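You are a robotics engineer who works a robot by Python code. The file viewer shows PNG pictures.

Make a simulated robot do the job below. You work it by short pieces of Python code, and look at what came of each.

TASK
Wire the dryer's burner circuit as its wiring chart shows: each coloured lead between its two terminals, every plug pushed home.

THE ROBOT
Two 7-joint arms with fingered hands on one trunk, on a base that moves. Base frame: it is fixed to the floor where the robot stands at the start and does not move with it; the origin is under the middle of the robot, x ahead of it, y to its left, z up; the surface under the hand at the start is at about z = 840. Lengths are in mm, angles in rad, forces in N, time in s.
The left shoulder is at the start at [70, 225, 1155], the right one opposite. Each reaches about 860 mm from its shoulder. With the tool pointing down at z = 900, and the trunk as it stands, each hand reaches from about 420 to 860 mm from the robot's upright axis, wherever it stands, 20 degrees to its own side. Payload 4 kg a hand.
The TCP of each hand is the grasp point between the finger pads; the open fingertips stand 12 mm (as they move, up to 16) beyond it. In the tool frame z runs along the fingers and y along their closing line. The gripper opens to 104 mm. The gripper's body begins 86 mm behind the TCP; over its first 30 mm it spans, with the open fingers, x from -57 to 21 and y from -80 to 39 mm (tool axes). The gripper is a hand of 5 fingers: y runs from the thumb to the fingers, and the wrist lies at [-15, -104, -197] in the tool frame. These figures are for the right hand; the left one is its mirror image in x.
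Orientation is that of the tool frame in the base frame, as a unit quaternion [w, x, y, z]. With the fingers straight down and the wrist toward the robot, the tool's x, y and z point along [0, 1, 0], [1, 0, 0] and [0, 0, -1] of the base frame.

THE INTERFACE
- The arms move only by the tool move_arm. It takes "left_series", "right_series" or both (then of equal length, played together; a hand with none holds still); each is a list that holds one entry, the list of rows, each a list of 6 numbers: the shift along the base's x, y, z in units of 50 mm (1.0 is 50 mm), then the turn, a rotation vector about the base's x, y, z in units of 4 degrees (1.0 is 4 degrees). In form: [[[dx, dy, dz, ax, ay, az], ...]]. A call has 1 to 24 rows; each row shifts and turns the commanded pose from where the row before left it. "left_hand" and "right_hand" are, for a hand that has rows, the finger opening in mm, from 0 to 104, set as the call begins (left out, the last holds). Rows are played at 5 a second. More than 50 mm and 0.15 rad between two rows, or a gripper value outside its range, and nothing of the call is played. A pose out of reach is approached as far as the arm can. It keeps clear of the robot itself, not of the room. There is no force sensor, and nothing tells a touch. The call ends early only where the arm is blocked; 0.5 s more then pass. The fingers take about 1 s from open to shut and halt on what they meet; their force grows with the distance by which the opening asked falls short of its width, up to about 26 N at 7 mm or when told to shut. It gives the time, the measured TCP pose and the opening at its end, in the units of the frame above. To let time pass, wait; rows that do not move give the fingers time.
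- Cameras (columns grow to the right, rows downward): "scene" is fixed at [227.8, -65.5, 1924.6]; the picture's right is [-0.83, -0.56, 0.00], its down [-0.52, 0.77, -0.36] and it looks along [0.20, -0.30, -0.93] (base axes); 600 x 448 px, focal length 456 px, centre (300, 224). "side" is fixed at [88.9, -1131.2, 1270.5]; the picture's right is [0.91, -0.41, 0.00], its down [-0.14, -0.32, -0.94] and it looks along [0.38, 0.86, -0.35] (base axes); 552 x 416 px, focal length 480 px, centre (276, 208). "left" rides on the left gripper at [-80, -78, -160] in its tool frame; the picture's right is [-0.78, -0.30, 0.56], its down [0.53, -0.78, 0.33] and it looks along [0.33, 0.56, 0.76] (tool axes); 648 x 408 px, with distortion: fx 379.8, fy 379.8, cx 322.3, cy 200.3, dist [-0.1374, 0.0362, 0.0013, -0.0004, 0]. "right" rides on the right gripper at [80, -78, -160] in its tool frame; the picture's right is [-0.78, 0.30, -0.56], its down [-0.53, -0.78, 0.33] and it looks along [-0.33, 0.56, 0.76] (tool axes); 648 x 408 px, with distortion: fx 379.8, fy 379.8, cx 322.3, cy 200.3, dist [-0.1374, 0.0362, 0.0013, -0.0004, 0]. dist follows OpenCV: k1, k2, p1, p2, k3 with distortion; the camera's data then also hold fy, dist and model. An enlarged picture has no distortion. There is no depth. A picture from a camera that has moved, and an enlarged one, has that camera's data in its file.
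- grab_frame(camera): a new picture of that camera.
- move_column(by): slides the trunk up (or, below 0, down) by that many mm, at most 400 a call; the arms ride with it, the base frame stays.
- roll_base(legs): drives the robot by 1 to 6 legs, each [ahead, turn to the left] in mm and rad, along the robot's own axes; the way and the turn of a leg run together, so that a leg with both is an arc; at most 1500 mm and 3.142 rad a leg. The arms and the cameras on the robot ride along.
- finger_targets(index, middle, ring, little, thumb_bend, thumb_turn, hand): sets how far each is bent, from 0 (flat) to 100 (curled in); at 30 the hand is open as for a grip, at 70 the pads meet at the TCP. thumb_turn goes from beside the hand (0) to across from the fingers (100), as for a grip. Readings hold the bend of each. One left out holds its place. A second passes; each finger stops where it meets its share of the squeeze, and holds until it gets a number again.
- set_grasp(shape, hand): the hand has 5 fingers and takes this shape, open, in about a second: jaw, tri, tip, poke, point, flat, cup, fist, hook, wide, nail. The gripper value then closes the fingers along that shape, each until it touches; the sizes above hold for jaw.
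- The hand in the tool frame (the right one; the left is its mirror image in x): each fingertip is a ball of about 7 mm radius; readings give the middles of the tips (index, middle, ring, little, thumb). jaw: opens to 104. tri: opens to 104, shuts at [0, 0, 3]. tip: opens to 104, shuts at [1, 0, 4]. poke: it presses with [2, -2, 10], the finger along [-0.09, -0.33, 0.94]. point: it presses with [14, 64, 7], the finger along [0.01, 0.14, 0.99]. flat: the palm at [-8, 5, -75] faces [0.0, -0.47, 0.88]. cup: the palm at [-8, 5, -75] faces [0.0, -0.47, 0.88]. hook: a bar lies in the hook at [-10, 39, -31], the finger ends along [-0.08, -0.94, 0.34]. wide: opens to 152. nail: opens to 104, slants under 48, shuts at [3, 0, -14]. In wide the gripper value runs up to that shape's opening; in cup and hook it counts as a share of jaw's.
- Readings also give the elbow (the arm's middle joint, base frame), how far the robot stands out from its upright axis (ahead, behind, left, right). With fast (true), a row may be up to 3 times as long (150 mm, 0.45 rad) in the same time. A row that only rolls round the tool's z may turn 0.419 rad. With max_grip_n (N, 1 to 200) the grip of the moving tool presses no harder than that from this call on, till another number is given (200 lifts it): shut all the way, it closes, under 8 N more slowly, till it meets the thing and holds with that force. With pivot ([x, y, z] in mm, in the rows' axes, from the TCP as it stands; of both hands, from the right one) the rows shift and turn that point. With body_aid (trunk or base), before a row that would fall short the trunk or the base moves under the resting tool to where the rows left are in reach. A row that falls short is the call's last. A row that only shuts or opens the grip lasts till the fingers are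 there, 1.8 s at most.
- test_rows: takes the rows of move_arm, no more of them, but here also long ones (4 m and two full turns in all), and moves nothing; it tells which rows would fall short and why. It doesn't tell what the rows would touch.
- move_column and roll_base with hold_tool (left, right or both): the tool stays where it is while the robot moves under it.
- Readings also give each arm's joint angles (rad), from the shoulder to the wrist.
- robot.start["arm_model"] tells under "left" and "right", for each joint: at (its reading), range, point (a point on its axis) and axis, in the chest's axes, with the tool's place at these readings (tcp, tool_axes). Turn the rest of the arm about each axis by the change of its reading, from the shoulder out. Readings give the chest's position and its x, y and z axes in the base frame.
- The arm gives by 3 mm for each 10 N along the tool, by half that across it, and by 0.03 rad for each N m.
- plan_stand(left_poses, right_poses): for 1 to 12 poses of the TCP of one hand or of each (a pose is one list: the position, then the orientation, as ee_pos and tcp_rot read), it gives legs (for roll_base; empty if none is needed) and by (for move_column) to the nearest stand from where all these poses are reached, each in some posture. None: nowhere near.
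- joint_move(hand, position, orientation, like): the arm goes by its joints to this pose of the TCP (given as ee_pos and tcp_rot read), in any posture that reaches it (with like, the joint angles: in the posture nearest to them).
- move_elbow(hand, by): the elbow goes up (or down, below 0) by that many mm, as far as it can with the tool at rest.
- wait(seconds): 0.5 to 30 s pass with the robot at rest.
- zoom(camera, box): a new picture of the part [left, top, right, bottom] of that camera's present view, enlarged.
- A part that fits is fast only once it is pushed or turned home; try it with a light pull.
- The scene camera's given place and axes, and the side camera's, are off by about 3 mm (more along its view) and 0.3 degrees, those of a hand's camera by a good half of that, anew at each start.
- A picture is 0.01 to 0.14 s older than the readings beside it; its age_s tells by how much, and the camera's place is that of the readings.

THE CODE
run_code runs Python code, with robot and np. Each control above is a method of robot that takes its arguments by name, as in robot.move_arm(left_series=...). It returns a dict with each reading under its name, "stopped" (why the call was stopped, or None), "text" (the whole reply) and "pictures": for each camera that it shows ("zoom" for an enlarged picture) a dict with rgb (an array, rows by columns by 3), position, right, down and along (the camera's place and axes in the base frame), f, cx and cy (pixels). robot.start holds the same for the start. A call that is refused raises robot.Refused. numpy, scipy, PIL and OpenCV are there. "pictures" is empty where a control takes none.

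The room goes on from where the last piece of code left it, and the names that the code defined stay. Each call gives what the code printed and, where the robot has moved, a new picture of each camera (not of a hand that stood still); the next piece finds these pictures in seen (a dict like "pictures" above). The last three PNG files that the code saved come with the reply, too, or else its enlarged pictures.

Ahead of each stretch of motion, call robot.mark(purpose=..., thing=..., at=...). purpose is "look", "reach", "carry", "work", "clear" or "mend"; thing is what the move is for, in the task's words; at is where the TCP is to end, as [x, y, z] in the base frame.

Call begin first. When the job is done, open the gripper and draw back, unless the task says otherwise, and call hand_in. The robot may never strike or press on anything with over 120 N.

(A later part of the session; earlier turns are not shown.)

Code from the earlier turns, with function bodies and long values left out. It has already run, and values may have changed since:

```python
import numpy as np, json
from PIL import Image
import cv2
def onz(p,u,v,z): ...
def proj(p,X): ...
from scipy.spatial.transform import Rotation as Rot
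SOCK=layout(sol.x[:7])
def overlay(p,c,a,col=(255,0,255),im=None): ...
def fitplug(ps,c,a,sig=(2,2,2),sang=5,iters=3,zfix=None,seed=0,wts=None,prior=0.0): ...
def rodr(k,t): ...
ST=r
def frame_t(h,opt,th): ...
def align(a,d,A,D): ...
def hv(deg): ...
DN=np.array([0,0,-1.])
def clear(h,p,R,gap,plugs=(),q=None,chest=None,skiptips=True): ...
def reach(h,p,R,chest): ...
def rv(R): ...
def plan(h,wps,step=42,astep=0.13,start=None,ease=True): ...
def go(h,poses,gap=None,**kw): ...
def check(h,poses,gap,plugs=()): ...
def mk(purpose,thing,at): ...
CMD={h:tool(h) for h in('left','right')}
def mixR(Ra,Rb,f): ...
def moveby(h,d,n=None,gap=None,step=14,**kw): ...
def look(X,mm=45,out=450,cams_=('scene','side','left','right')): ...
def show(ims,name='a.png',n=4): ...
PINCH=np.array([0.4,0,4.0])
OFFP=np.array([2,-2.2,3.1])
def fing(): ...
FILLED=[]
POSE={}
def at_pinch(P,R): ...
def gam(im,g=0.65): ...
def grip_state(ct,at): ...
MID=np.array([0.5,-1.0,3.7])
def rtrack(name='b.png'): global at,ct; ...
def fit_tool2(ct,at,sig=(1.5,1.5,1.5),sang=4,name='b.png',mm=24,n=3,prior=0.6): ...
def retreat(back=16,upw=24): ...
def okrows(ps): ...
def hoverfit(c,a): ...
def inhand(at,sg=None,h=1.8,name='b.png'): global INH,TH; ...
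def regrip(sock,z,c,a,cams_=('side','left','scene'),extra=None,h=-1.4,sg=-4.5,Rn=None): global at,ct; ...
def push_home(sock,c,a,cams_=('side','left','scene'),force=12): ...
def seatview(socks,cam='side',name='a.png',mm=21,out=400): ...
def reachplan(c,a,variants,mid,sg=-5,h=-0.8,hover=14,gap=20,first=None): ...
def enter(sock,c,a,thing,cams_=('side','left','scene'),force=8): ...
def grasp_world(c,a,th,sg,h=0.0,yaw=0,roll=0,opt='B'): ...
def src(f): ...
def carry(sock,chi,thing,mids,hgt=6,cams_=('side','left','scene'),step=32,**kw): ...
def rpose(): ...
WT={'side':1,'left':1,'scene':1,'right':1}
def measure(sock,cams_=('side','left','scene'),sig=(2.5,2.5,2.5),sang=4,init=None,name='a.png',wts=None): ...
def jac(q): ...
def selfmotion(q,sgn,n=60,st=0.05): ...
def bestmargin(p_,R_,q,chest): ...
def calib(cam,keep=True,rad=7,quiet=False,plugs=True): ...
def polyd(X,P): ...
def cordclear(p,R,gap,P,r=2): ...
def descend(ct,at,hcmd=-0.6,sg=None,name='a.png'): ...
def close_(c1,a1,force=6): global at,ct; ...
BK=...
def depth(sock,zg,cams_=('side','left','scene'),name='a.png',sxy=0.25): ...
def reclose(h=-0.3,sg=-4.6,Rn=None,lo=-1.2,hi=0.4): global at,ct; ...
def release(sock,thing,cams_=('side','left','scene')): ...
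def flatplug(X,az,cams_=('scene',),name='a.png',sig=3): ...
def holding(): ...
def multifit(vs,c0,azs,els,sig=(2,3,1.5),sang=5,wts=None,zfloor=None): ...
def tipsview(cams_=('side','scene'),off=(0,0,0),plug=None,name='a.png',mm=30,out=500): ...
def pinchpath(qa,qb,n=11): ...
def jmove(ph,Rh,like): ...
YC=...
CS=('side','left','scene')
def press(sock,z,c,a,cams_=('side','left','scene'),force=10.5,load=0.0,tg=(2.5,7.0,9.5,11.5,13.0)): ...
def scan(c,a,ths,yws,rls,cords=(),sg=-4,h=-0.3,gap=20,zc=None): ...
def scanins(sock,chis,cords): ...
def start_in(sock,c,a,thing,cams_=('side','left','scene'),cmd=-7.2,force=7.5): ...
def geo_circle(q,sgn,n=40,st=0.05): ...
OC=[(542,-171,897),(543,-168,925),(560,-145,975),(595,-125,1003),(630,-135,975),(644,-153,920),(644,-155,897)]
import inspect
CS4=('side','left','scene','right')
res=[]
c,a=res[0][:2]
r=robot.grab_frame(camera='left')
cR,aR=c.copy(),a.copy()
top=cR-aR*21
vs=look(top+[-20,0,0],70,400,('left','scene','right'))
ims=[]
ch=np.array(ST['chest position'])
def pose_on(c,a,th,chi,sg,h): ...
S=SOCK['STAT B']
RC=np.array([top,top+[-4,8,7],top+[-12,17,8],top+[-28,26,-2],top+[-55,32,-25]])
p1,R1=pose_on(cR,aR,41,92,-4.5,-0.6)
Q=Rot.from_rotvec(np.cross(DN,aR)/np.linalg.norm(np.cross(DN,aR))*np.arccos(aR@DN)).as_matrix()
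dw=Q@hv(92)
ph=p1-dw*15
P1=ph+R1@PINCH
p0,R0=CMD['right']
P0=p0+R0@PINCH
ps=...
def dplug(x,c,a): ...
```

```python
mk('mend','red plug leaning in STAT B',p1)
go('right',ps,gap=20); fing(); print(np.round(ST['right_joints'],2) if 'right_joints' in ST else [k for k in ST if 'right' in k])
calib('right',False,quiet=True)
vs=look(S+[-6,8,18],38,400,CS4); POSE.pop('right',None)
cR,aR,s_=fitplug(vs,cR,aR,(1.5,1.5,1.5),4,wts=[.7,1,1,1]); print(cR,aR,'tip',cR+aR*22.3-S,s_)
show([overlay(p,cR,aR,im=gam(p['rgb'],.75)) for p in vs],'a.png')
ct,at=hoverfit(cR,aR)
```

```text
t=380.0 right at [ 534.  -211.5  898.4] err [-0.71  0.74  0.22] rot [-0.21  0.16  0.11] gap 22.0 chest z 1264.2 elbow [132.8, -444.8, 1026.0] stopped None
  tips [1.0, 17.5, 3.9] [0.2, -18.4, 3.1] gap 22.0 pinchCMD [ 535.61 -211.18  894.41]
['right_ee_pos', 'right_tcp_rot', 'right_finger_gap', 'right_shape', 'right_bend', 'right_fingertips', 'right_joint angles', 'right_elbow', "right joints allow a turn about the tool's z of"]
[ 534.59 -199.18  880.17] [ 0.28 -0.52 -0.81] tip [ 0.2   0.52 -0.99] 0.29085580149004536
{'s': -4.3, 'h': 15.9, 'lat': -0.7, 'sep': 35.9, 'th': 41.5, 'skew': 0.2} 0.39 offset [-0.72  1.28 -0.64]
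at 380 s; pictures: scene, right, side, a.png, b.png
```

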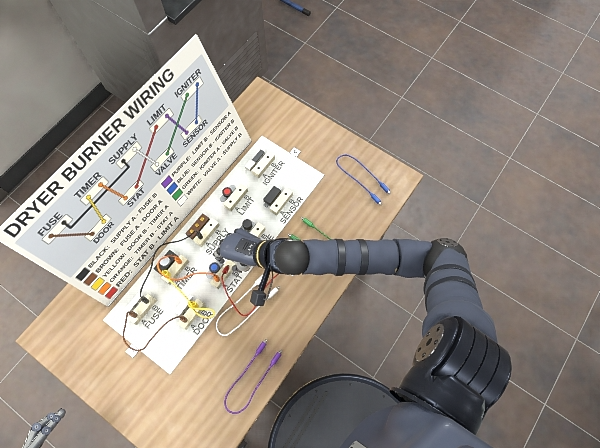

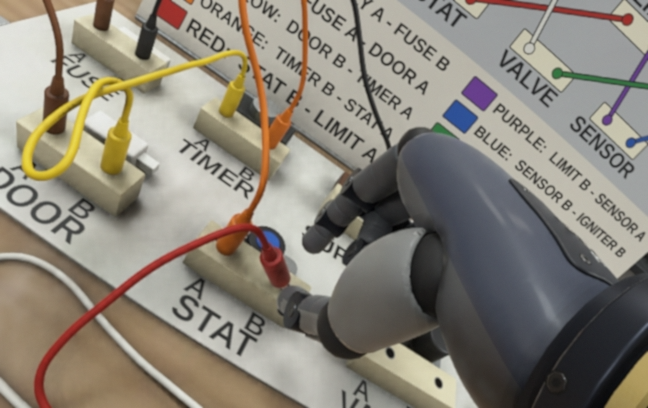

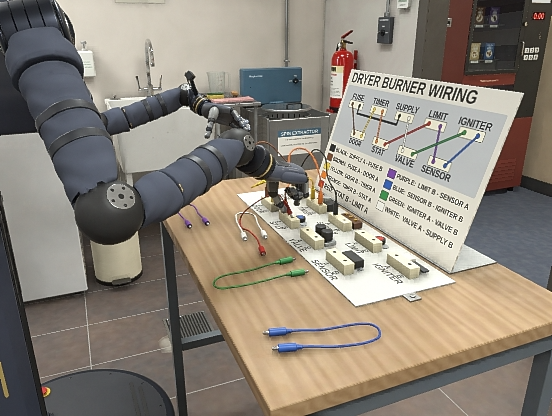

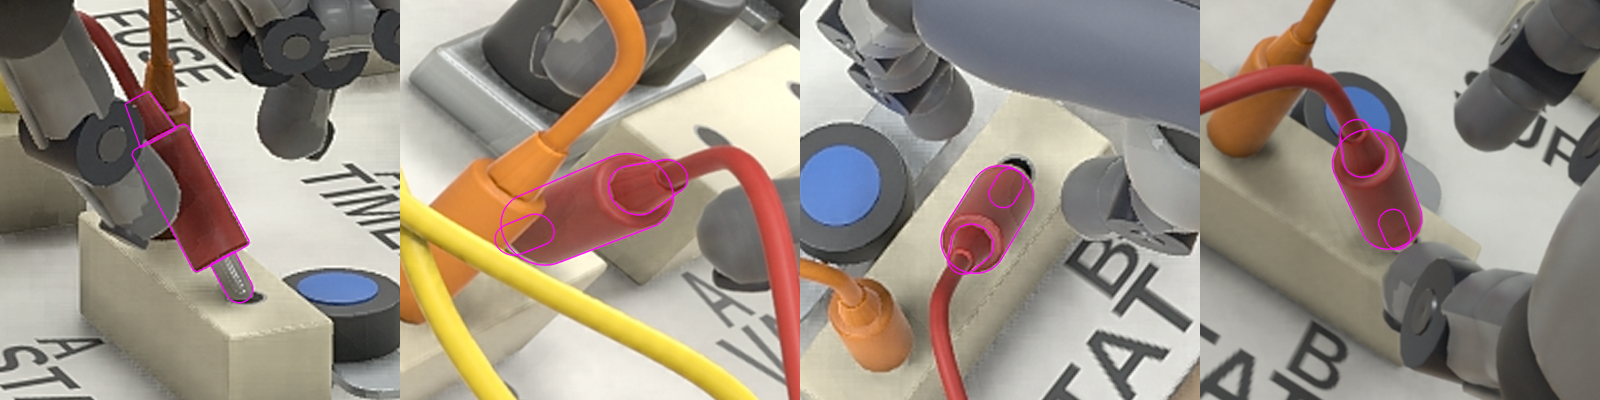

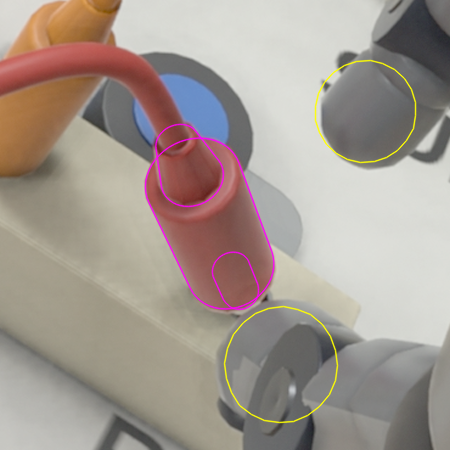

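```python
p,R=CMD['right']; cw=p+R@ct; aw=R@at; dw=np.cross(R[:,1],aw); dw*=np.sign(dw@R[:,2])/np.linalg.norm(dw)
p1=cw+aw*(-5.5)-dw*(-0.9)-R@MID; print(p1-p)
go('right',[(p+(p1-p)*f,R) for f in(0.45,0.8,1)])
c1,a1,s_=fit_tool2(R.T@(cw-p1),at,(1,1,1.5),1.5,'a.png',n=2); g=grip_state(c1,a1); print('astride',g,round(s_,2))
tipsview(('side','scene','left'),plug=(cR,aR),name='b.png',out=420)
```

```text
[-0.2  14.78 -7.88]
t=380.9 right at [ 533.6 -196.7  890.4] err [-0.91  0.77  0.1 ] rot [0.   0.25 0.31] gap 22.0 chest z 1264.2 elbow [137.1, -430.6, 1016.9] stopped None
astride {'s': -6.2, 'h': -1.2, 'lat': -1.2, 'sep': 35.9, 'th': 41.9, 'skew': -0.5} 0.34
at 381 s; pictures: scene, right, side, a.png, b.png
```

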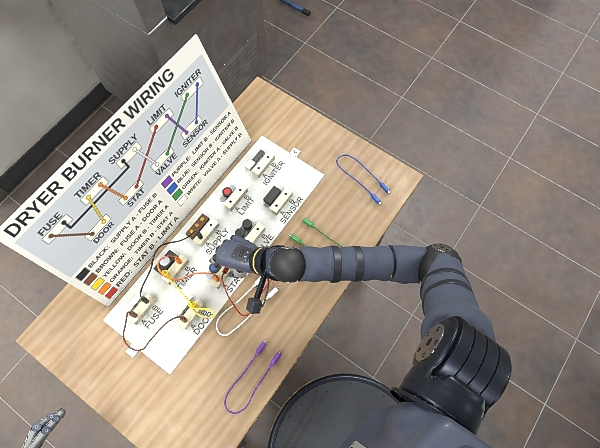

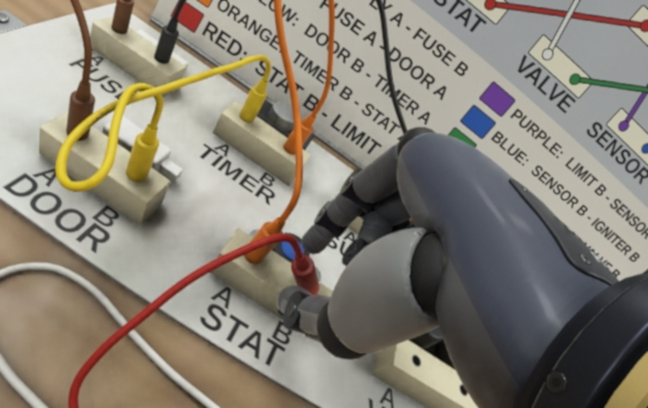

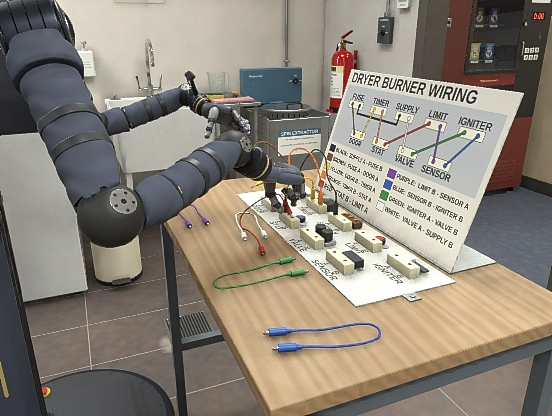

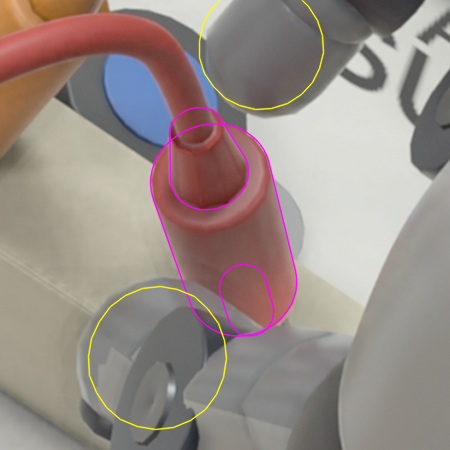

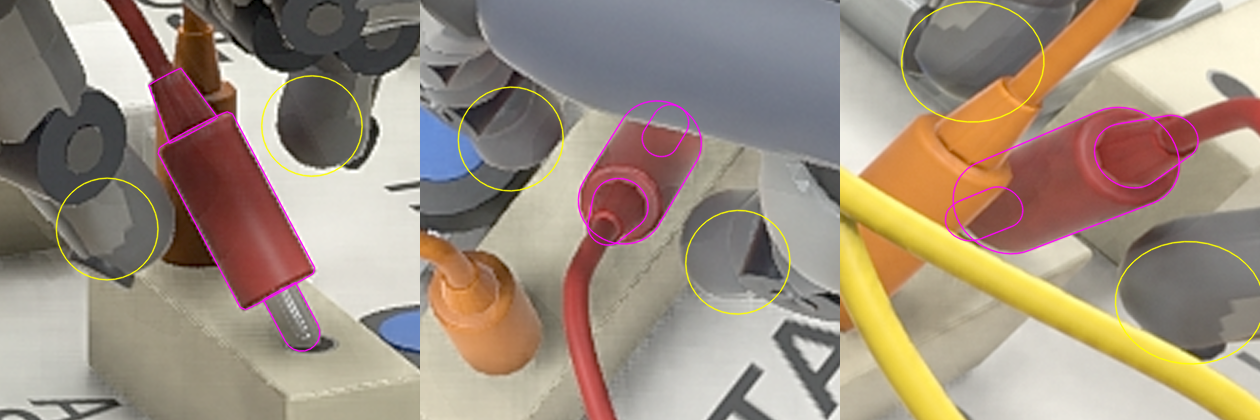

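```python
g=close_(c1,a1,6); print(holding())
vs=look(S+[-6,8,18],38,400,('side','left','scene'))
c,a,s_=fitplug(vs,cR,aR,(1.5,1.5,1.5),4,wts=[1,1,1]); print(c,a,'tip',c+a*22.3-S,s_)
show([overlay(p,c,a,im=gam(p['rgb'],.75)) for p in vs],'a.png')
```

```text
t=382.6 right at [ 533.4 -196.9  890.3] err [-1.11  0.57 -0.  ] rot [0.   0.25 0.31] gap 9.0 chest z 1264.2 elbow [137.1, -430.6, 1016.9] stopped None
  tips [1.2, 10.8, 4.5] [0.4, -11.3, 3.0] gap 9.0 pinchCMD [ 535.41 -196.4   886.53]
closed {'s': -5.7, 'h': -1.3, 'lat': -0.5, 'sep': 22.2, 'th': 45.6, 'skew': -5.9} 0.28
True
[ 535.72 -198.53  880.06] [ 0.23 -0.55 -0.8 ] tip [ 0.2   0.46 -0.98] 0.26630445207868303
at 383 s; pictures: scene, right, side, b.png, a.png
```

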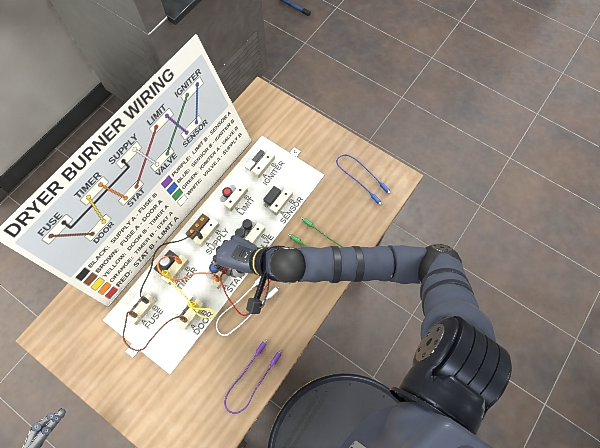

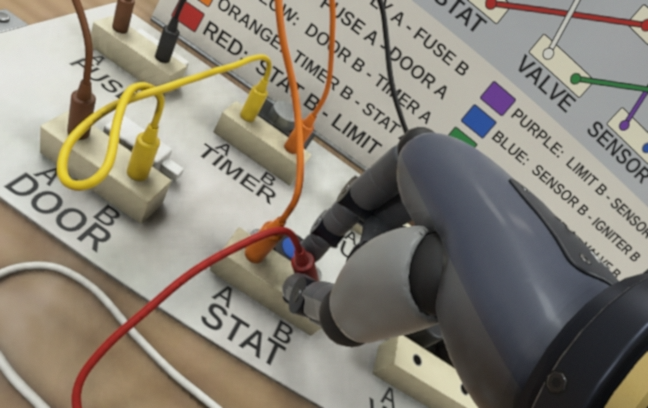

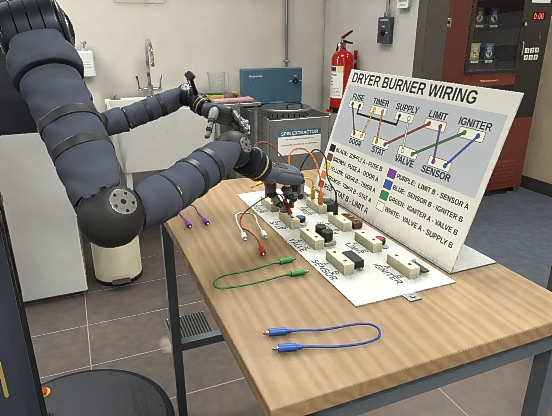

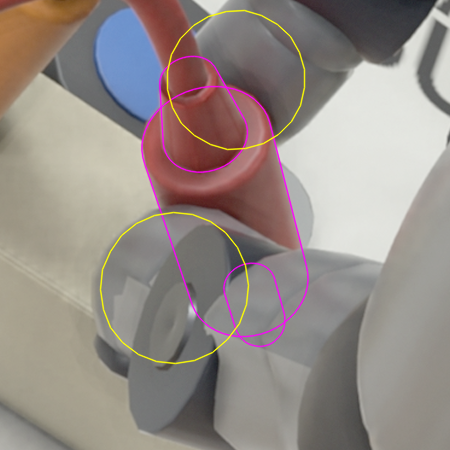

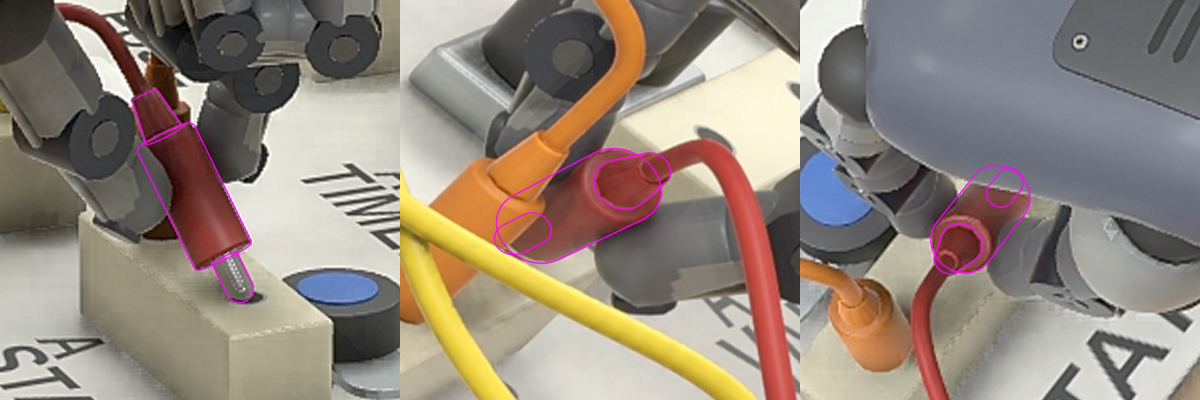

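```python
p0,R0=CMD['right']; tip=c+a*22.3; atw=R0.T@a; print('th',np.degrees(np.arctan2(-atw[0],atw[2])),'skew',np.degrees(np.arcsin(atw[1])))
ax=np.cross(a,DN); ang=np.arccos(a@DN); ax/=np.linalg.norm(ax)
def rotpose(f,yaw=4,zt=-1.3):
    Q=rodr(np.array([0,0,1.]),np.radians(yaw*f))@rodr(ax,ang*f); t=tip+(S+[0,0,zt]-tip)*f
    return t+Q@(p0-OFFP-tip)+OFFP,Q@R0
pe,Re=rotpose(1); print(clear('right',pe-OFFP-[0,0,10],Re,22,FILLED), np.degrees(np.arctan2(Re[1,2],Re[0,2])))
ps=[rotpose(f) for f in(0.1,0.28,0.47,0.66,0.83,0.95,1)]
if okrows(ps):
    mk('work','red plug into STAT B',pe-[0,0,8]); go('right',ps); fing()
    z,c,a=depth('STAT B',-1.3,CS,sxy=0.8); ct,at,s_=fit_tool2(ct,at,(1.3,1.3,1.3),3,'b.png',mm=22); print(grip_state(ct,at),s_)
```

```text
th 42.98292644607994 skew -2.827866012406742
{'table': (37.0, 13), 'chart': (142.2, 8), 'blocks': (8.7, 14), 'plugs': (25.4, 0)} 91.81094813278487
t=384.5 right at [ 542.1 -215.5  896.3] err [ 0.58 -0.53  0.79] rot [-0.08 -0.01  0.14] gap 7.8 chest z 1263.4 elbow [152.4, -465.8, 1053.7] stopped None
  tips [1.6, 10.2, 4.2] [-0.1, -10.7, 2.3] gap 7.8 pinchCMD [ 541.39 -211.95  892.86]
depth: tip-socket [-0.18 -0.28 -0.46] lean [ 2.59 -1.8 ] score 0.23
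{'s': -6.3, 'h': 0.3, 'lat': -0.9, 'sep': 21.1, 'th': 44.1, 'skew': 1.1} 0.21937776362938022
at 385 s; pictures: scene, right, side, a.png, b.png
```

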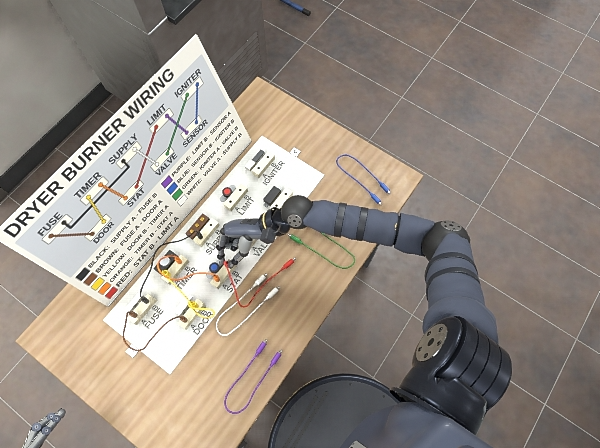

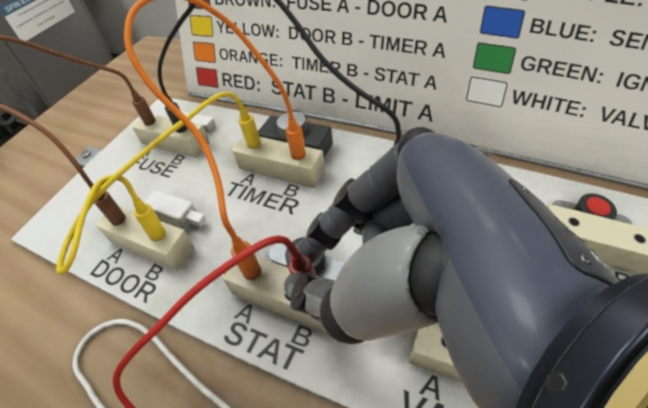

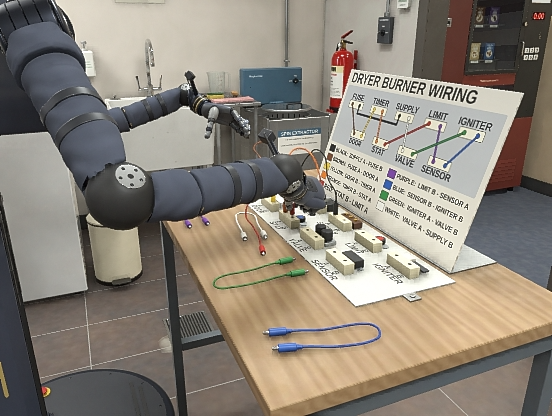

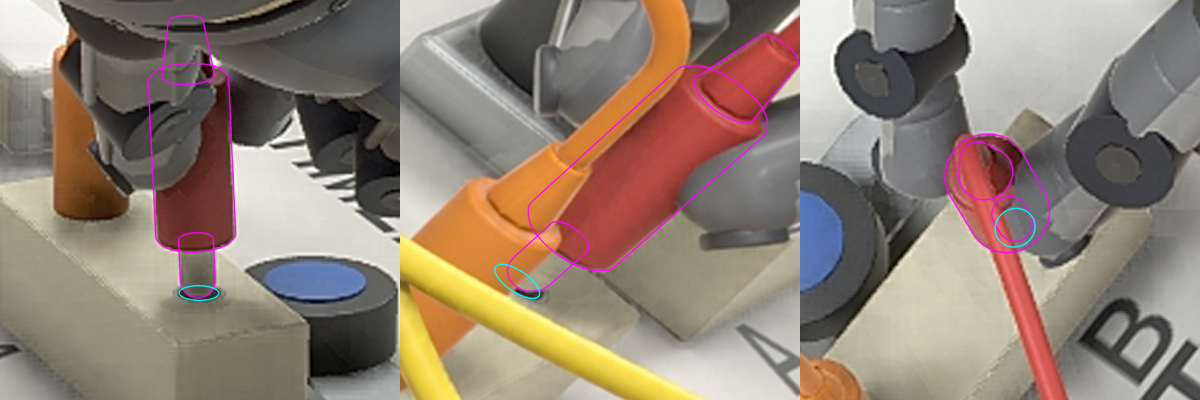

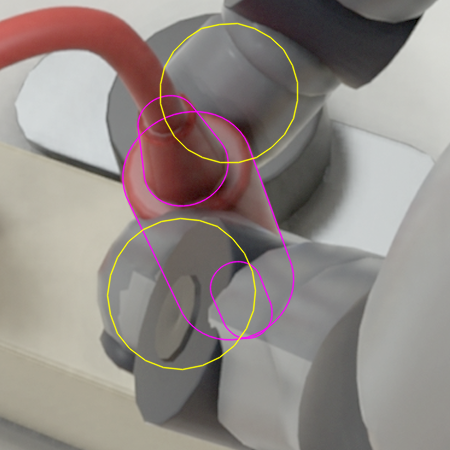

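```python
vs=look(S+[0,0,26],22,520,('scene','left','side'))
show([gam(p['rgb'],.65) for p in vs],'a.png')
print(ST['right_fingertips'],ST['right_bend'],ST['right_joint angles'])
```

```text
[[1.6, 10.2, 4.2], [-8.2, -2.2, -57.7], [-24.9, -4.9, -65.0], [-36.9, -5.9, -70.1], [-0.1, -10.7, 2.3]] [68.0, 100.0, 100.0, 100.0, 67.0, 100.0] [0.29, 0.859, -0.503, 1.639, 1.477, -0.661, 0.225]
at 385 s; pictures: a.png
```

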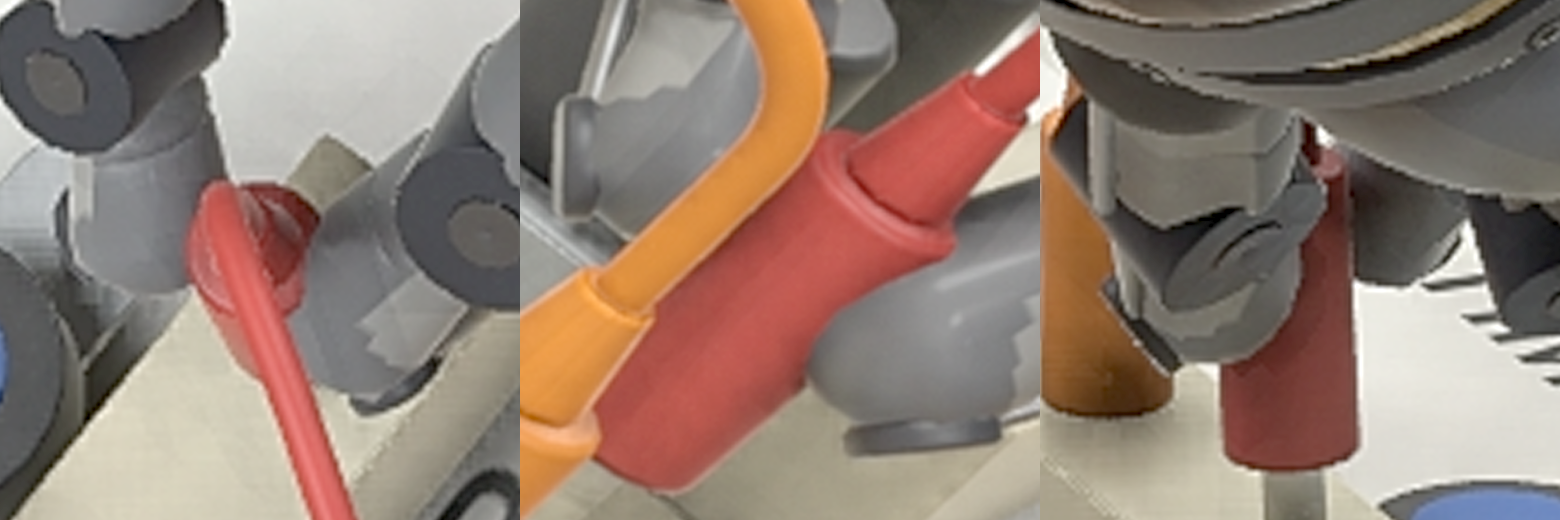

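```python
WT['side']=1; z=press('STAT B',-0.7,c,a,CS,load=0.3); print(z)
```

```text
t=386.2 right at [ 543.3 -216.3  889.3] err [ 0.74 -0.61  4.84] rot [ 0.28 -0.48  0.04] gap 5.7 chest z 1263.7 elbow [148.2, -464.3, 1050.3] stopped None
depth: tip-socket [ 0.16  0.3  -5.22] lean [-0.24  3.11] score 0.15
  in-hand shift [1.   0.34 0.32] turn 3.6 th 41.7 score 0.19
  overtravel 2.5 sep 17.8 dx -0.8
SLIP
None
at 386 s; pictures: scene, right, side, a.png, b.png
```

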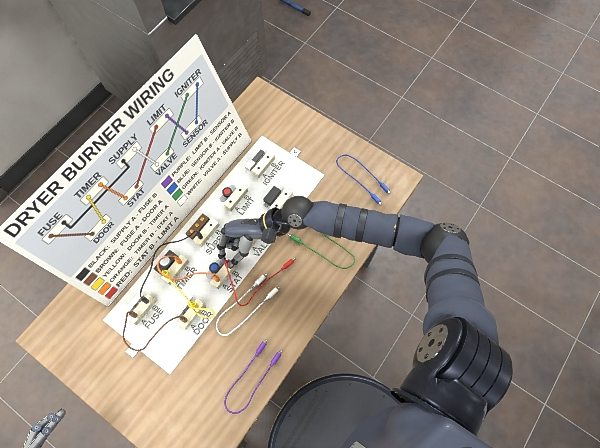

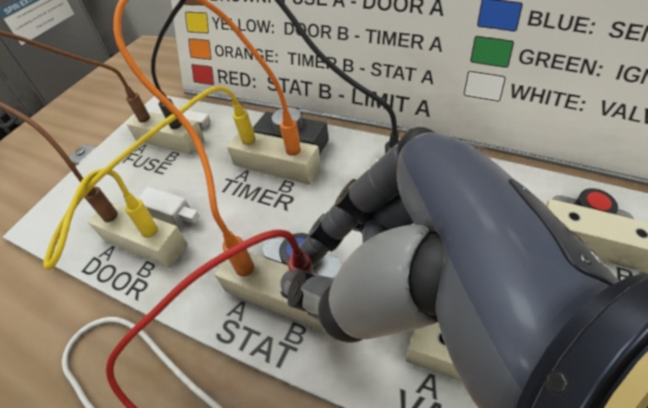

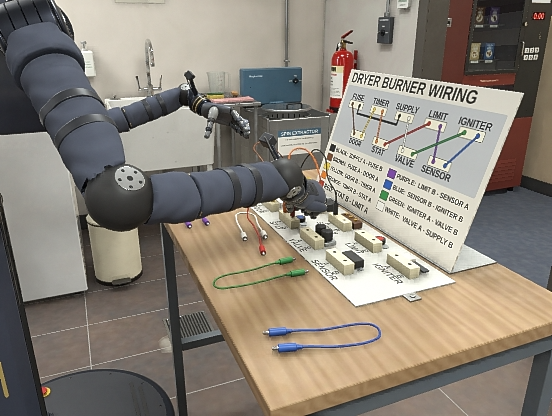

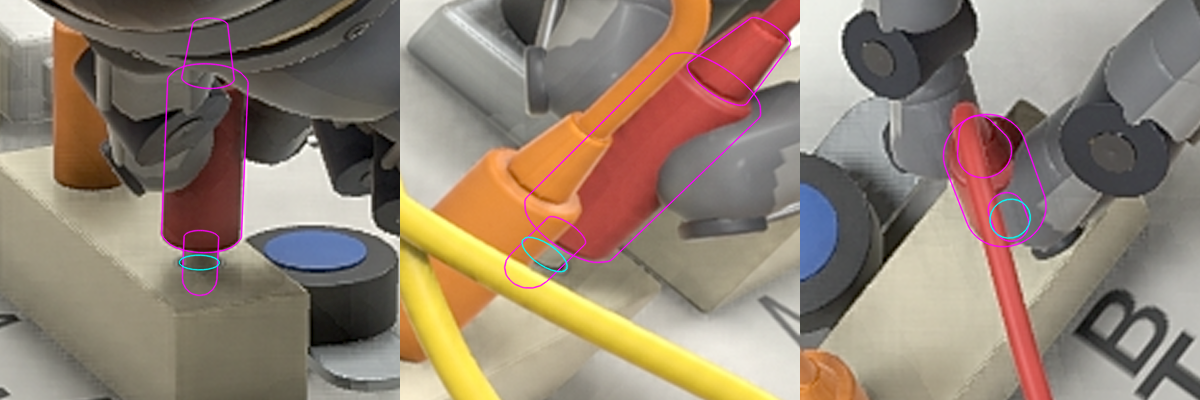

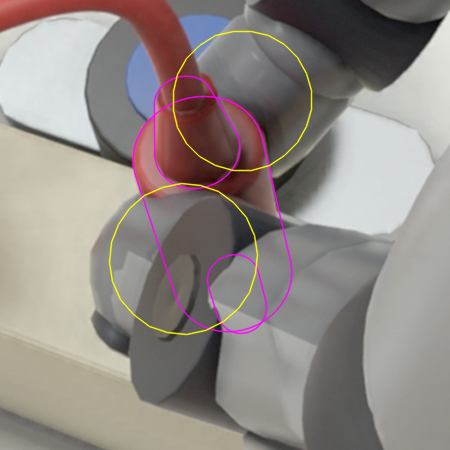

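```python
def press2(sock,z,c,a,over0,e0,cams_=('side','left','scene'),tg=(7.0,9.5,11.5,13.0),sepmin=16.0):
    zh=CMD['right'][0][2]+over0
    def over(): return zh-CMD['right'][0][2]
    for tgt in tg:
        st=tgt-over()
        if st<0.5: continue
        lat=np.clip(a[:2]*12,-0.9,0.9); p,R=CMD['right']; n=int(np.ceil(st/3.2)); L=np.r_[lat,0]
        go('right',[(p+L*min(1,(i+1)*1.6/n)-[0,0,st*(i+1)/n],R) for i in range(n)])
        f=np.array(ST['right_fingertips']); sep=np.linalg.norm(f[0]-f[4]); dx=f[0][0]-f[4][0]
        z,c,a=depth(sock,max(-9.0,z-st*0.5),cams_); sl=rtrack(); print('  overtravel',round(over(),1),'sep',round(sep,1),'dx',round(dx,1))
        if abs(dx)>5 or sep<sepmin or sl>2.6: print('SLIP'); return None
        if z<-9.1: break
    if z>=-9.1: print('NOT HOME'); return None
    ld=ST['right_ee_pos'][2]-CMD['right'][0][2]-e0
    moveby('right',[0,0,min(over()+1.7,ld*1.25+2.2)],3); fing(); z,c,a=depth(sock,-9.4,cams_)
    print('after pull',round(z,2)); return z
z=press2('STAT B',-5.2,c,np.array([-0.004,0.054,-1]),2.5,0.49,CS)
```

```text
t=386.9 right at [ 543.  -216.4  888.4] err [ 0.49 -1.35  8.44] rot [ 0.21 -0.56  0.01] gap 5.7 chest z 1263.7 elbow [149.8, -462.7, 1048.6] stopped None
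depth: tip-socket [ 0.13  0.28 -6.01] lean [-1.49  0.67] score 0.13
  in-hand shift [0.68 0.49 0.1 ] turn 1.6 th 42.4 score 0.19
  overtravel 7.0 sep 17.6 dx -1.9
t=387.5 right at [ 543.6 -216.4  884.9] err [ 1.4  -1.49  7.44] rot [ 0.31 -0.45 -0.03] gap 5.8 chest z 1263.6 elbow [151.2, -465.7, 1050.3] stopped None
depth: tip-socket [ 0.23  0.71 -9.89] lean [-0.98  1.39] score 0.13
  in-hand shift [-0.01 -0.22  0.09] turn 0.5 th 42.3 score 0.19
  overtravel 9.5 sep 17.6 dx -1.9
t=388.5 right at [ 542.8 -214.7  887.8] err [ 0.6   0.21 -0.55] rot [-0.08  0.14  0.2 ] gap 5.2 chest z 1265.1 elbow [153.6, -466.2, 1048.7] stopped None
  tips [1.2, 9.0, 4.0] [0.0, -9.6, 3.0] gap 5.2 pinchCMD [ 542.07 -211.89  885.7 ]
depth: tip-socket [ 0.26 -0.15 -9.79] lean [ 1.67 -1.  ] score 0.15
after pull -9.79
at 389 s; pictures: scene, side, b.png, a.png
```

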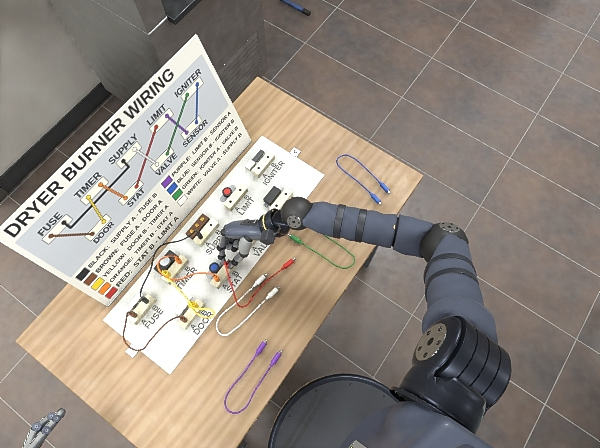

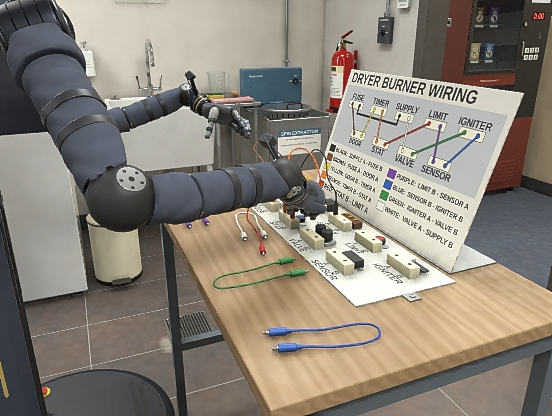

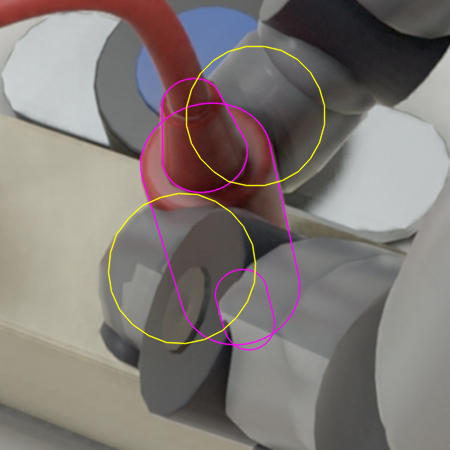

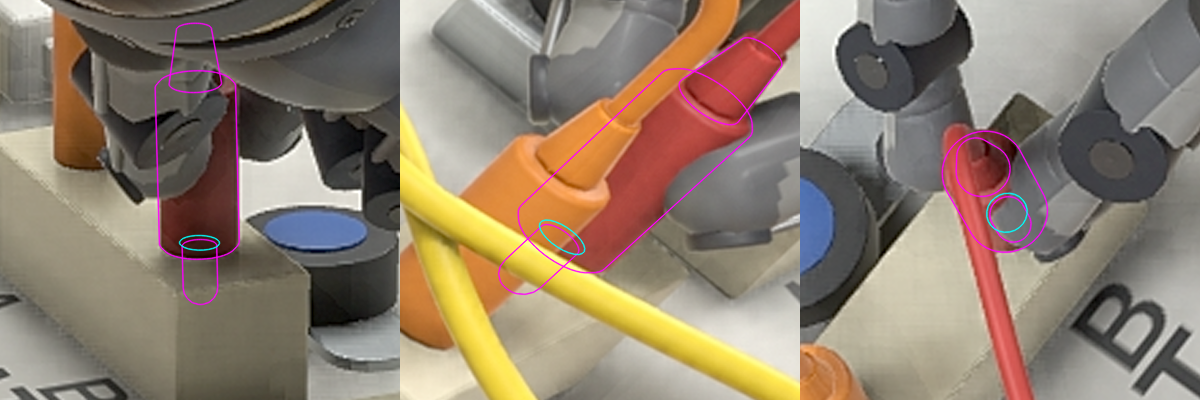

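```python
release('STAT B','red plug in STAT B',CS); SKIP=[]; print(FILLED)
X=np.array([430,-340,843.]); vs=look(X,110,600,('scene','side')); show([gam(p['rgb'],.85) for p in vs],'b.png')
```

```text
t=390.0 right at [ 542.6 -214.6  888.8] err [0.4  0.31 0.45] rot [ 0.   -0.08  0.11] gap 19.7 chest z 1265.2 elbow [151.5, -463.1, 1051.8] stopped None
depth: tip-socket [ 0.2  -0.11 -9.53] lean [ 1.74 -1.42] score 0.23
['FUSE A', 'DOOR A', 'SUPPLY A', 'FUSE B', 'DOOR B', 'TIMER A', 'STAT A', 'TIMER B', 'STAT B']
at 390 s; pictures: scene, right, side, a.png, b.png
```

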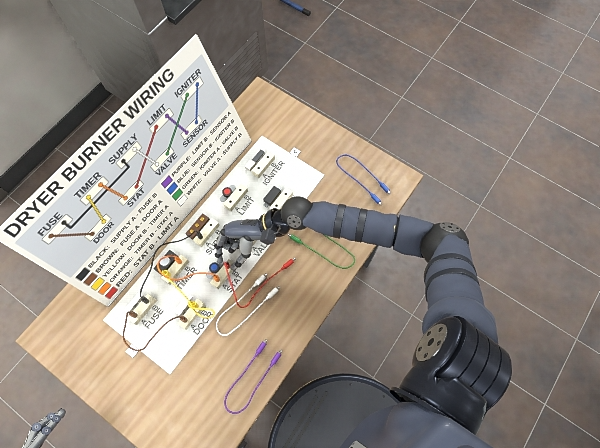

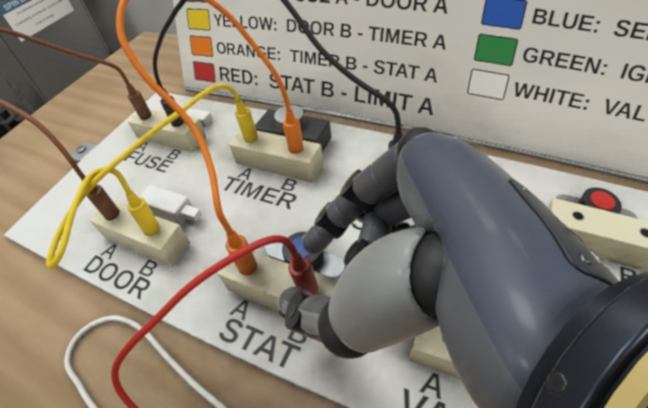

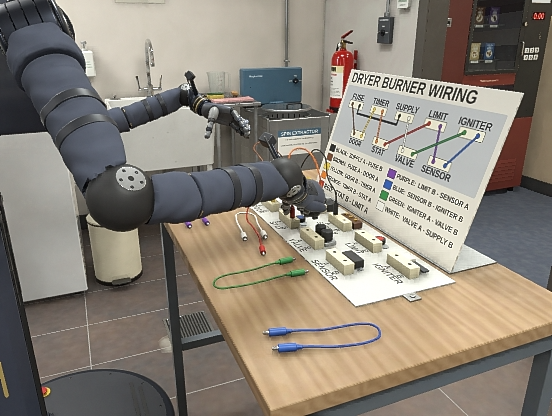

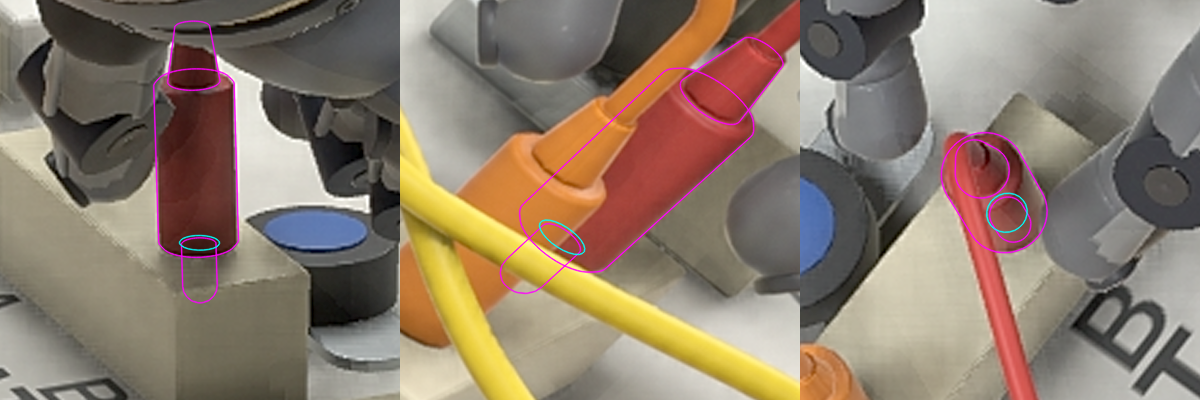

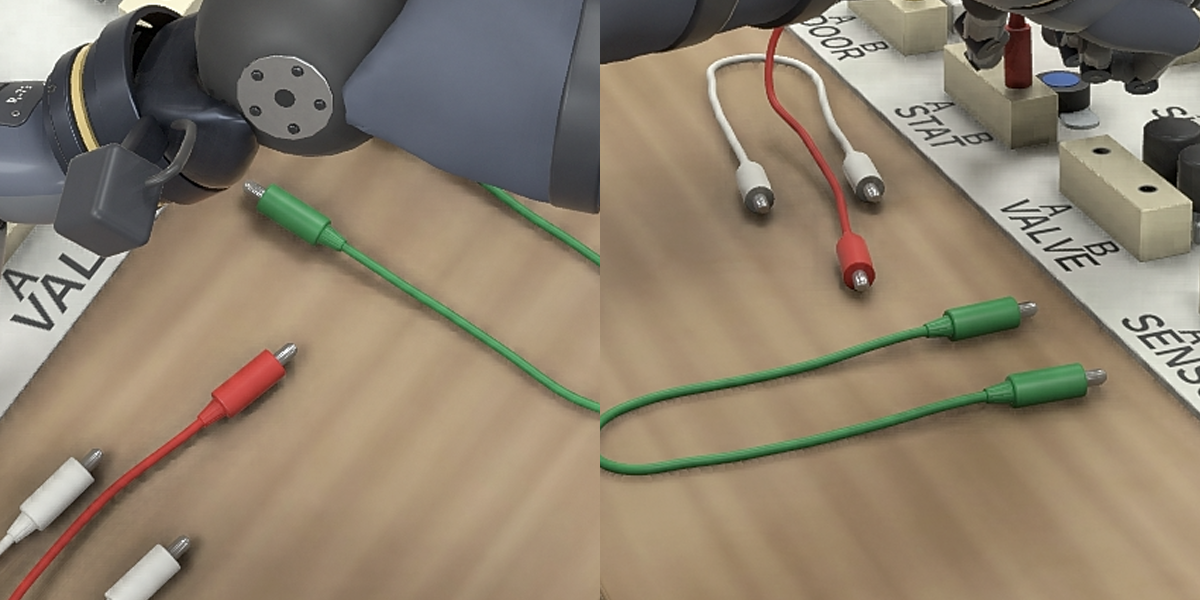

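```python
X0=onz(vs[0],(248,383),843) if True else None; print(X0)
vs=look(X0,32,360,('scene','side'))
c,a=multifit(vs,X0,(-105,),(0,-6,-12),sig=(2,2,1.0),sang=5,zfloor=836.75)
show([overlay(p,c,a) for p in vs],'a.png')
cR,aR=c,a
ch=np.array(ST['chest position'])
scan(c,a,(36,),(-15,0,15),(2,),(),sg=-5)
TH=36; INH=(MID+np.array([-np.sin(np.radians(36)),0,np.cos(np.radians(36))])*4.5+frame_t('right','B',36)[1]*0.8,np.array([-np.sin(np.radians(36)),0,np.cos(np.radians(36))]))
SKIP=['LIMIT A']; scanins('LIMIT A',(20,40,60,80,100),(BK,)); SKIP=[]
```

```text
Traceback (most recent call last):
  File "code232", line 1, in <module>
    X0=onz(vs[0],(248,383),843) if True else None; print(X0)
       ~~~^^^^^^^^^^^^^^^^^^^^^
TypeError: onz() missing 1 required positional argument: 'z'
at 390 s; pictures: none, as the robot has not moved
```

```python
X0=np.array(onz(vs[0],248,383,843)); print(X0)
vs=look(X0,32,360,('scene','side'))
c,a=multifit(vs,X0,(-105,),(0,-6,-12),sig=(2,2,1.0),sang=5,zfloor=836.75)
show([overlay(p,c,a) for p in vs],'a.png')
cR,aR=c,a
ch=np.array(ST['chest position'])
scan(c,a,(36,),(-15,0,15),(2,),(),sg=-5)
TH=36; INH=(MID+np.array([-np.sin(np.radians(36)),0,np.cos(np.radians(36))])*4.5+frame_t('right','B',36)[1]*0.8,np.array([-np.sin(np.radians(36)),0,np.cos(np.radians(36))]))
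SKIP=['LIMIT A']; scanins('LIMIT A',(20,40,60,80,100),(BK,)); SKIP=[]
```

```text
[ 427.82 -303.41  843.  ]
   [ 427.56 -303.17  842.84] az -105.8 el 0.1 0.314
   [ 427.6  -303.19  842.7 ] az -106.0 el 0.9 0.313
   [ 427.55 -303.15  842.92] az -105.8 el -0.0 0.313
36 -15 2 (0.29, -1.7) tab (-1.1, 1) blk (31.0, 2) plg (42.2, 15) []
36 0 2 (0.28, -1.7) tab (-1.1, 1) blk (40.4, 2) plg (48.6, 15) []
36 15 2 (0.34, -1.7) tab (-1.1, 1) blk (47.6, 2) plg (62.9, 15) []
20 0.74 blk (13.6, 1) plg (82.5, 4) chart (70.3, 0) [(86.1, 4)]
40 0.88 blk (13.5, 1) plg (92.2, 3) chart (60.6, 1) [(95.9, 3)]
60 1.0 blk (13.5, 1) plg (97.6, 3) chart (53.2, 1) [(101.3, 3)]
80 1.04 blk (13.5, 1) plg (103.5, 3) chart (47.1, 2) [(107.2, 3)]
100 0.72 blk (11.5, 13) plg (101.6, 0) chart (39.4, 14) [(105.3, 0)]
at 390 s; pictures: a.png
```

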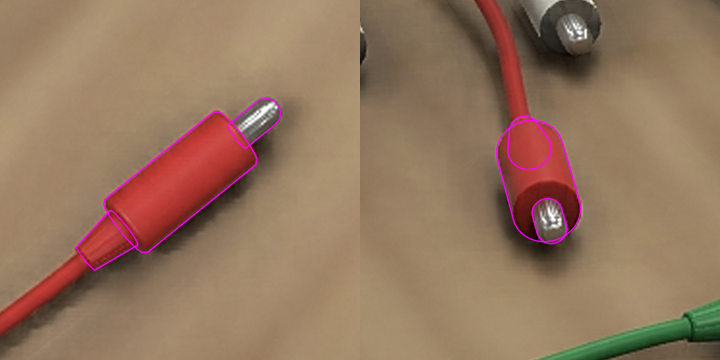

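```python
def arch(s1,s2,hgt,n=15,bul=0):
    A,B=SOCK[s1]+[0,0,34],SOCK[s2]+[0,0,34]; t=np.linspace(0,np.pi,n); u=(1-np.cos(t))/2; d=(B-A)/np.linalg.norm(B-A); l=np.cross([0,0,1],d)
    return A+np.outer(u,B-A)+np.outer(np.sin(t)*hgt,[0,0,1])-np.outer(np.sin(2*t)*bul,l)
RA=arch('STAT B','LIMIT A',105,bul=12); print('len',np.linalg.norm(np.diff(RA,axis=0),axis=1).sum(),'BK',np.linalg.norm(np.diff(BK,axis=0),axis=1).sum(),BK[:,2].max(),'OC',np.linalg.norm(np.diff(OC,axis=0),axis=1).sum())
FILLED.append('LIMIT A')
for s in('SUPPLY B','VALVE A'):
    SKIP=[s]; print(s); scanins(s,(-20,0,15,30,45,60,75),(RA,BK,OC))
FILLED.remove('LIMIT A'); SKIP=[]
X=np.array([480,-190,870.]); vs=look(X,110,500,('scene','side','left','right')); show([gam(p['rgb'],.85) for p in vs],'b.png')
```

```text
Traceback (most recent call last):
  File "code234", line 4, in <module>
    RA=arch('STAT B','LIMIT A',105,bul=12); print('len',np.linalg.norm(np.diff(RA,axis=0),axis=1).sum(),'BK',np.linalg.norm(np.diff(BK,axis=0),axis=1).sum(),BK[:,2].max(),'OC',np.linalg.norm(np.diff(OC,axis=0),axis=1).sum())
                                                                                                                                                             ~~^^^^^
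TypeError: list indices must be integers or slices, not tuple
at 390 s; pictures: none, as the robot has not moved
```

```python
BK=np.array(BK,float); OC=np.array(OC,float); YC=np.array(YC,float)
L=lambda P: round(float(np.linalg.norm(np.diff(P,axis=0),axis=1).sum()))
print('len',L(RA),'BK',L(BK),BK[:,2].max(),'OC',L(OC))
FILLED.append('LIMIT A')
for s in('SUPPLY B','VALVE A'):
    SKIP=[s]; print(s); scanins(s,(-20,0,15,30,45,60,75),(RA,BK,OC))
FILLED.remove('LIMIT A'); SKIP=[]
X=np.array([480,-190,870.]); vs=look(X,110,450,('scene','side','left','right')); show([gam(p['rgb'],.85) for p in vs],'b.png')
```

```text
len 304 BK 289 983.0 OC 263
SUPPLY B
-20 0.34 blk (11.1, 14) plg (-7.1, 4) chart (72.7, 3) [(-8.7, 16), (-3.8, 4), (-12.4, 19)]
0 0.52 blk (11.0, 13) plg (2.0, 4) chart (76.4, 0) [(-26.1, 18), (6.1, 4), (20.7, 19)]
15 0.65 blk (11.5, 13) plg (9.3, 3) chart (71.8, 0) [(-32.8, 18), (14.2, 3), (48.3, 19)]
30 0.76 blk (14.6, 13) plg (13.5, 3) chart (65.2, 1) [(-12.4, 18), (17.5, 3), (74.7, 19)]
45 0.86 blk (16.6, 1) plg (6.1, 11) chart (58.5, 1) [(-14.5, 15), (21.6, 3), (93.2, 5)]
60 0.96 blk (14.2, 1) plg (-7.3, 14) chart (53.2, 1) [(-14.4, 15), (26.0, 3), (101.5, 3)]
75 1.01 blk (11.1, 14) plg (-4.8, 14) chart (48.7, 2) [(-16.7, 17), (30.4, 3), (105.9, 3)]
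VALVE A
-20 0.32 blk (17.5, 1) plg (22.2, 5) chart (170.2, 3) [(6.3, 5), (95.9, 3), (55.1, 18)]
0 0.5 blk (17.3, 1) plg (35.2, 4) chart (174.0, 0) [(22.8, 5), (101.3, 3), (71.9, 5)]
15 0.56 blk (14.0, 1) plg (41.8, 4) chart (169.2, 0) [(35.1, 5), (105.7, 3), (84.0, 5)]
30 0.54 blk (13.5, 1) plg (49.6, 4) chart (162.0, 1) [(46.0, 4), (108.5, 0), (91.9, 4)]
45 0.56 blk (13.5, 1) plg (54.0, 3) chart (155.3, 1) [(54.0, 4), (103.5, 0), (98.0, 3)]
60 0.64 blk (13.5, 1) plg (58.2, 3) chart (150.0, 1) [(58.9, 3), (95.4, 1), (102.1, 3)]
75 0.76 blk (13.5, 1) plg (58.2, 8) chart (145.6, 2) [(51.5, 2), (87.3, 1), (106.5, 3)]
at 390 s; pictures: b.png
```

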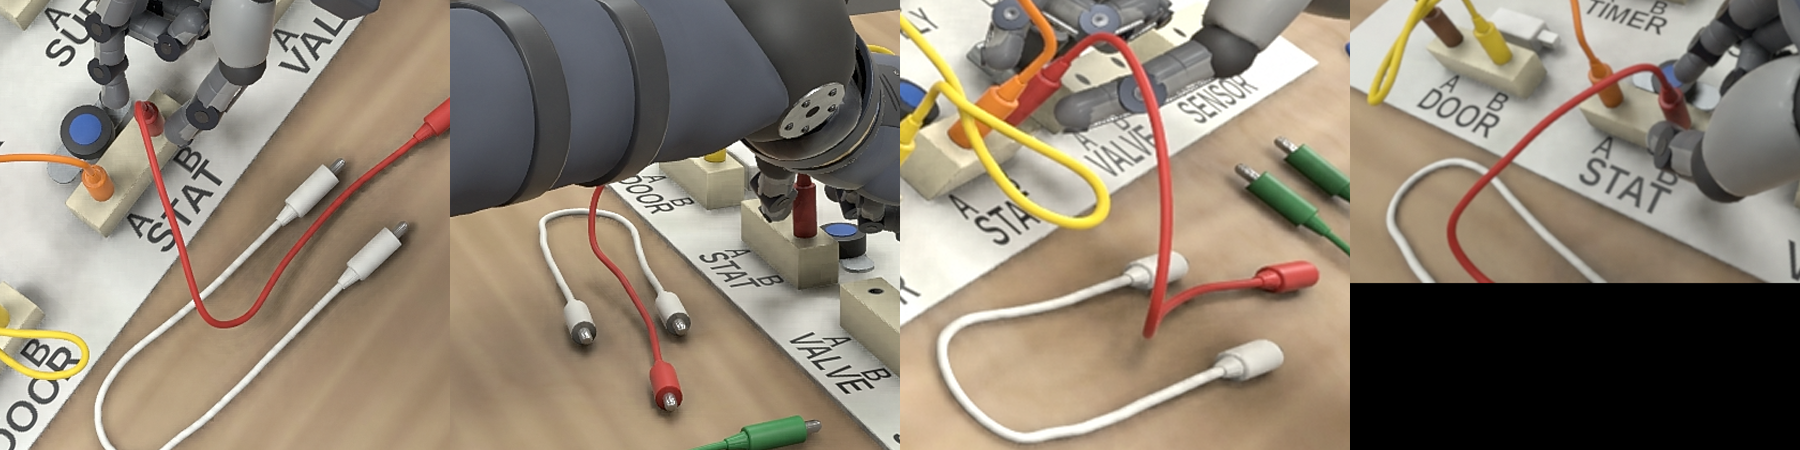

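```python
RC=np.array([(540,-211,897),(535,-205,915),(515,-188,912),(490,-168,885),(468,-150,853),(452,-152,840),(447,-178,840),(446,-215,846),(436,-265,844)],float)
def drawc(vs,Ps,name='a.png',g=.85):
    ims=[]
    for p in vs:
        im=gam(p['rgb'],g)
        for P in Ps: cv2.polylines(im,[np.round((proj(p,np.array(P,float))-.5)*16).astype(np.int32)],False,(0,255,255),1,cv2.LINE_AA,4)
        ims.append(im)
    show(ims,name)
drawc(vs[:3],[RC])
scan(cR,aR,(36,),(-15,-8,0,8,15),(2,),(RC[:7],OC,YC),sg=-5)
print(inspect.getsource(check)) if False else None
```

```text
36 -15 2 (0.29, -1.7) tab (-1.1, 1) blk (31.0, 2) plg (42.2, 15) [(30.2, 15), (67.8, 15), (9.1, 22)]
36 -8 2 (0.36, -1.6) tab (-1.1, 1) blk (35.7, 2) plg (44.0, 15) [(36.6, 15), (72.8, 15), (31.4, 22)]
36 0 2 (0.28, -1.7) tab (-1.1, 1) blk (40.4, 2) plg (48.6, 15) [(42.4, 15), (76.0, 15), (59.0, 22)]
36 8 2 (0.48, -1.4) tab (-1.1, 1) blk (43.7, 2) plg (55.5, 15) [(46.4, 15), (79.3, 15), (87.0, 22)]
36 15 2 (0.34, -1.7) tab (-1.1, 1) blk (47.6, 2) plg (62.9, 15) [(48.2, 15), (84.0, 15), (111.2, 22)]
at 390 s; pictures: a.png
```

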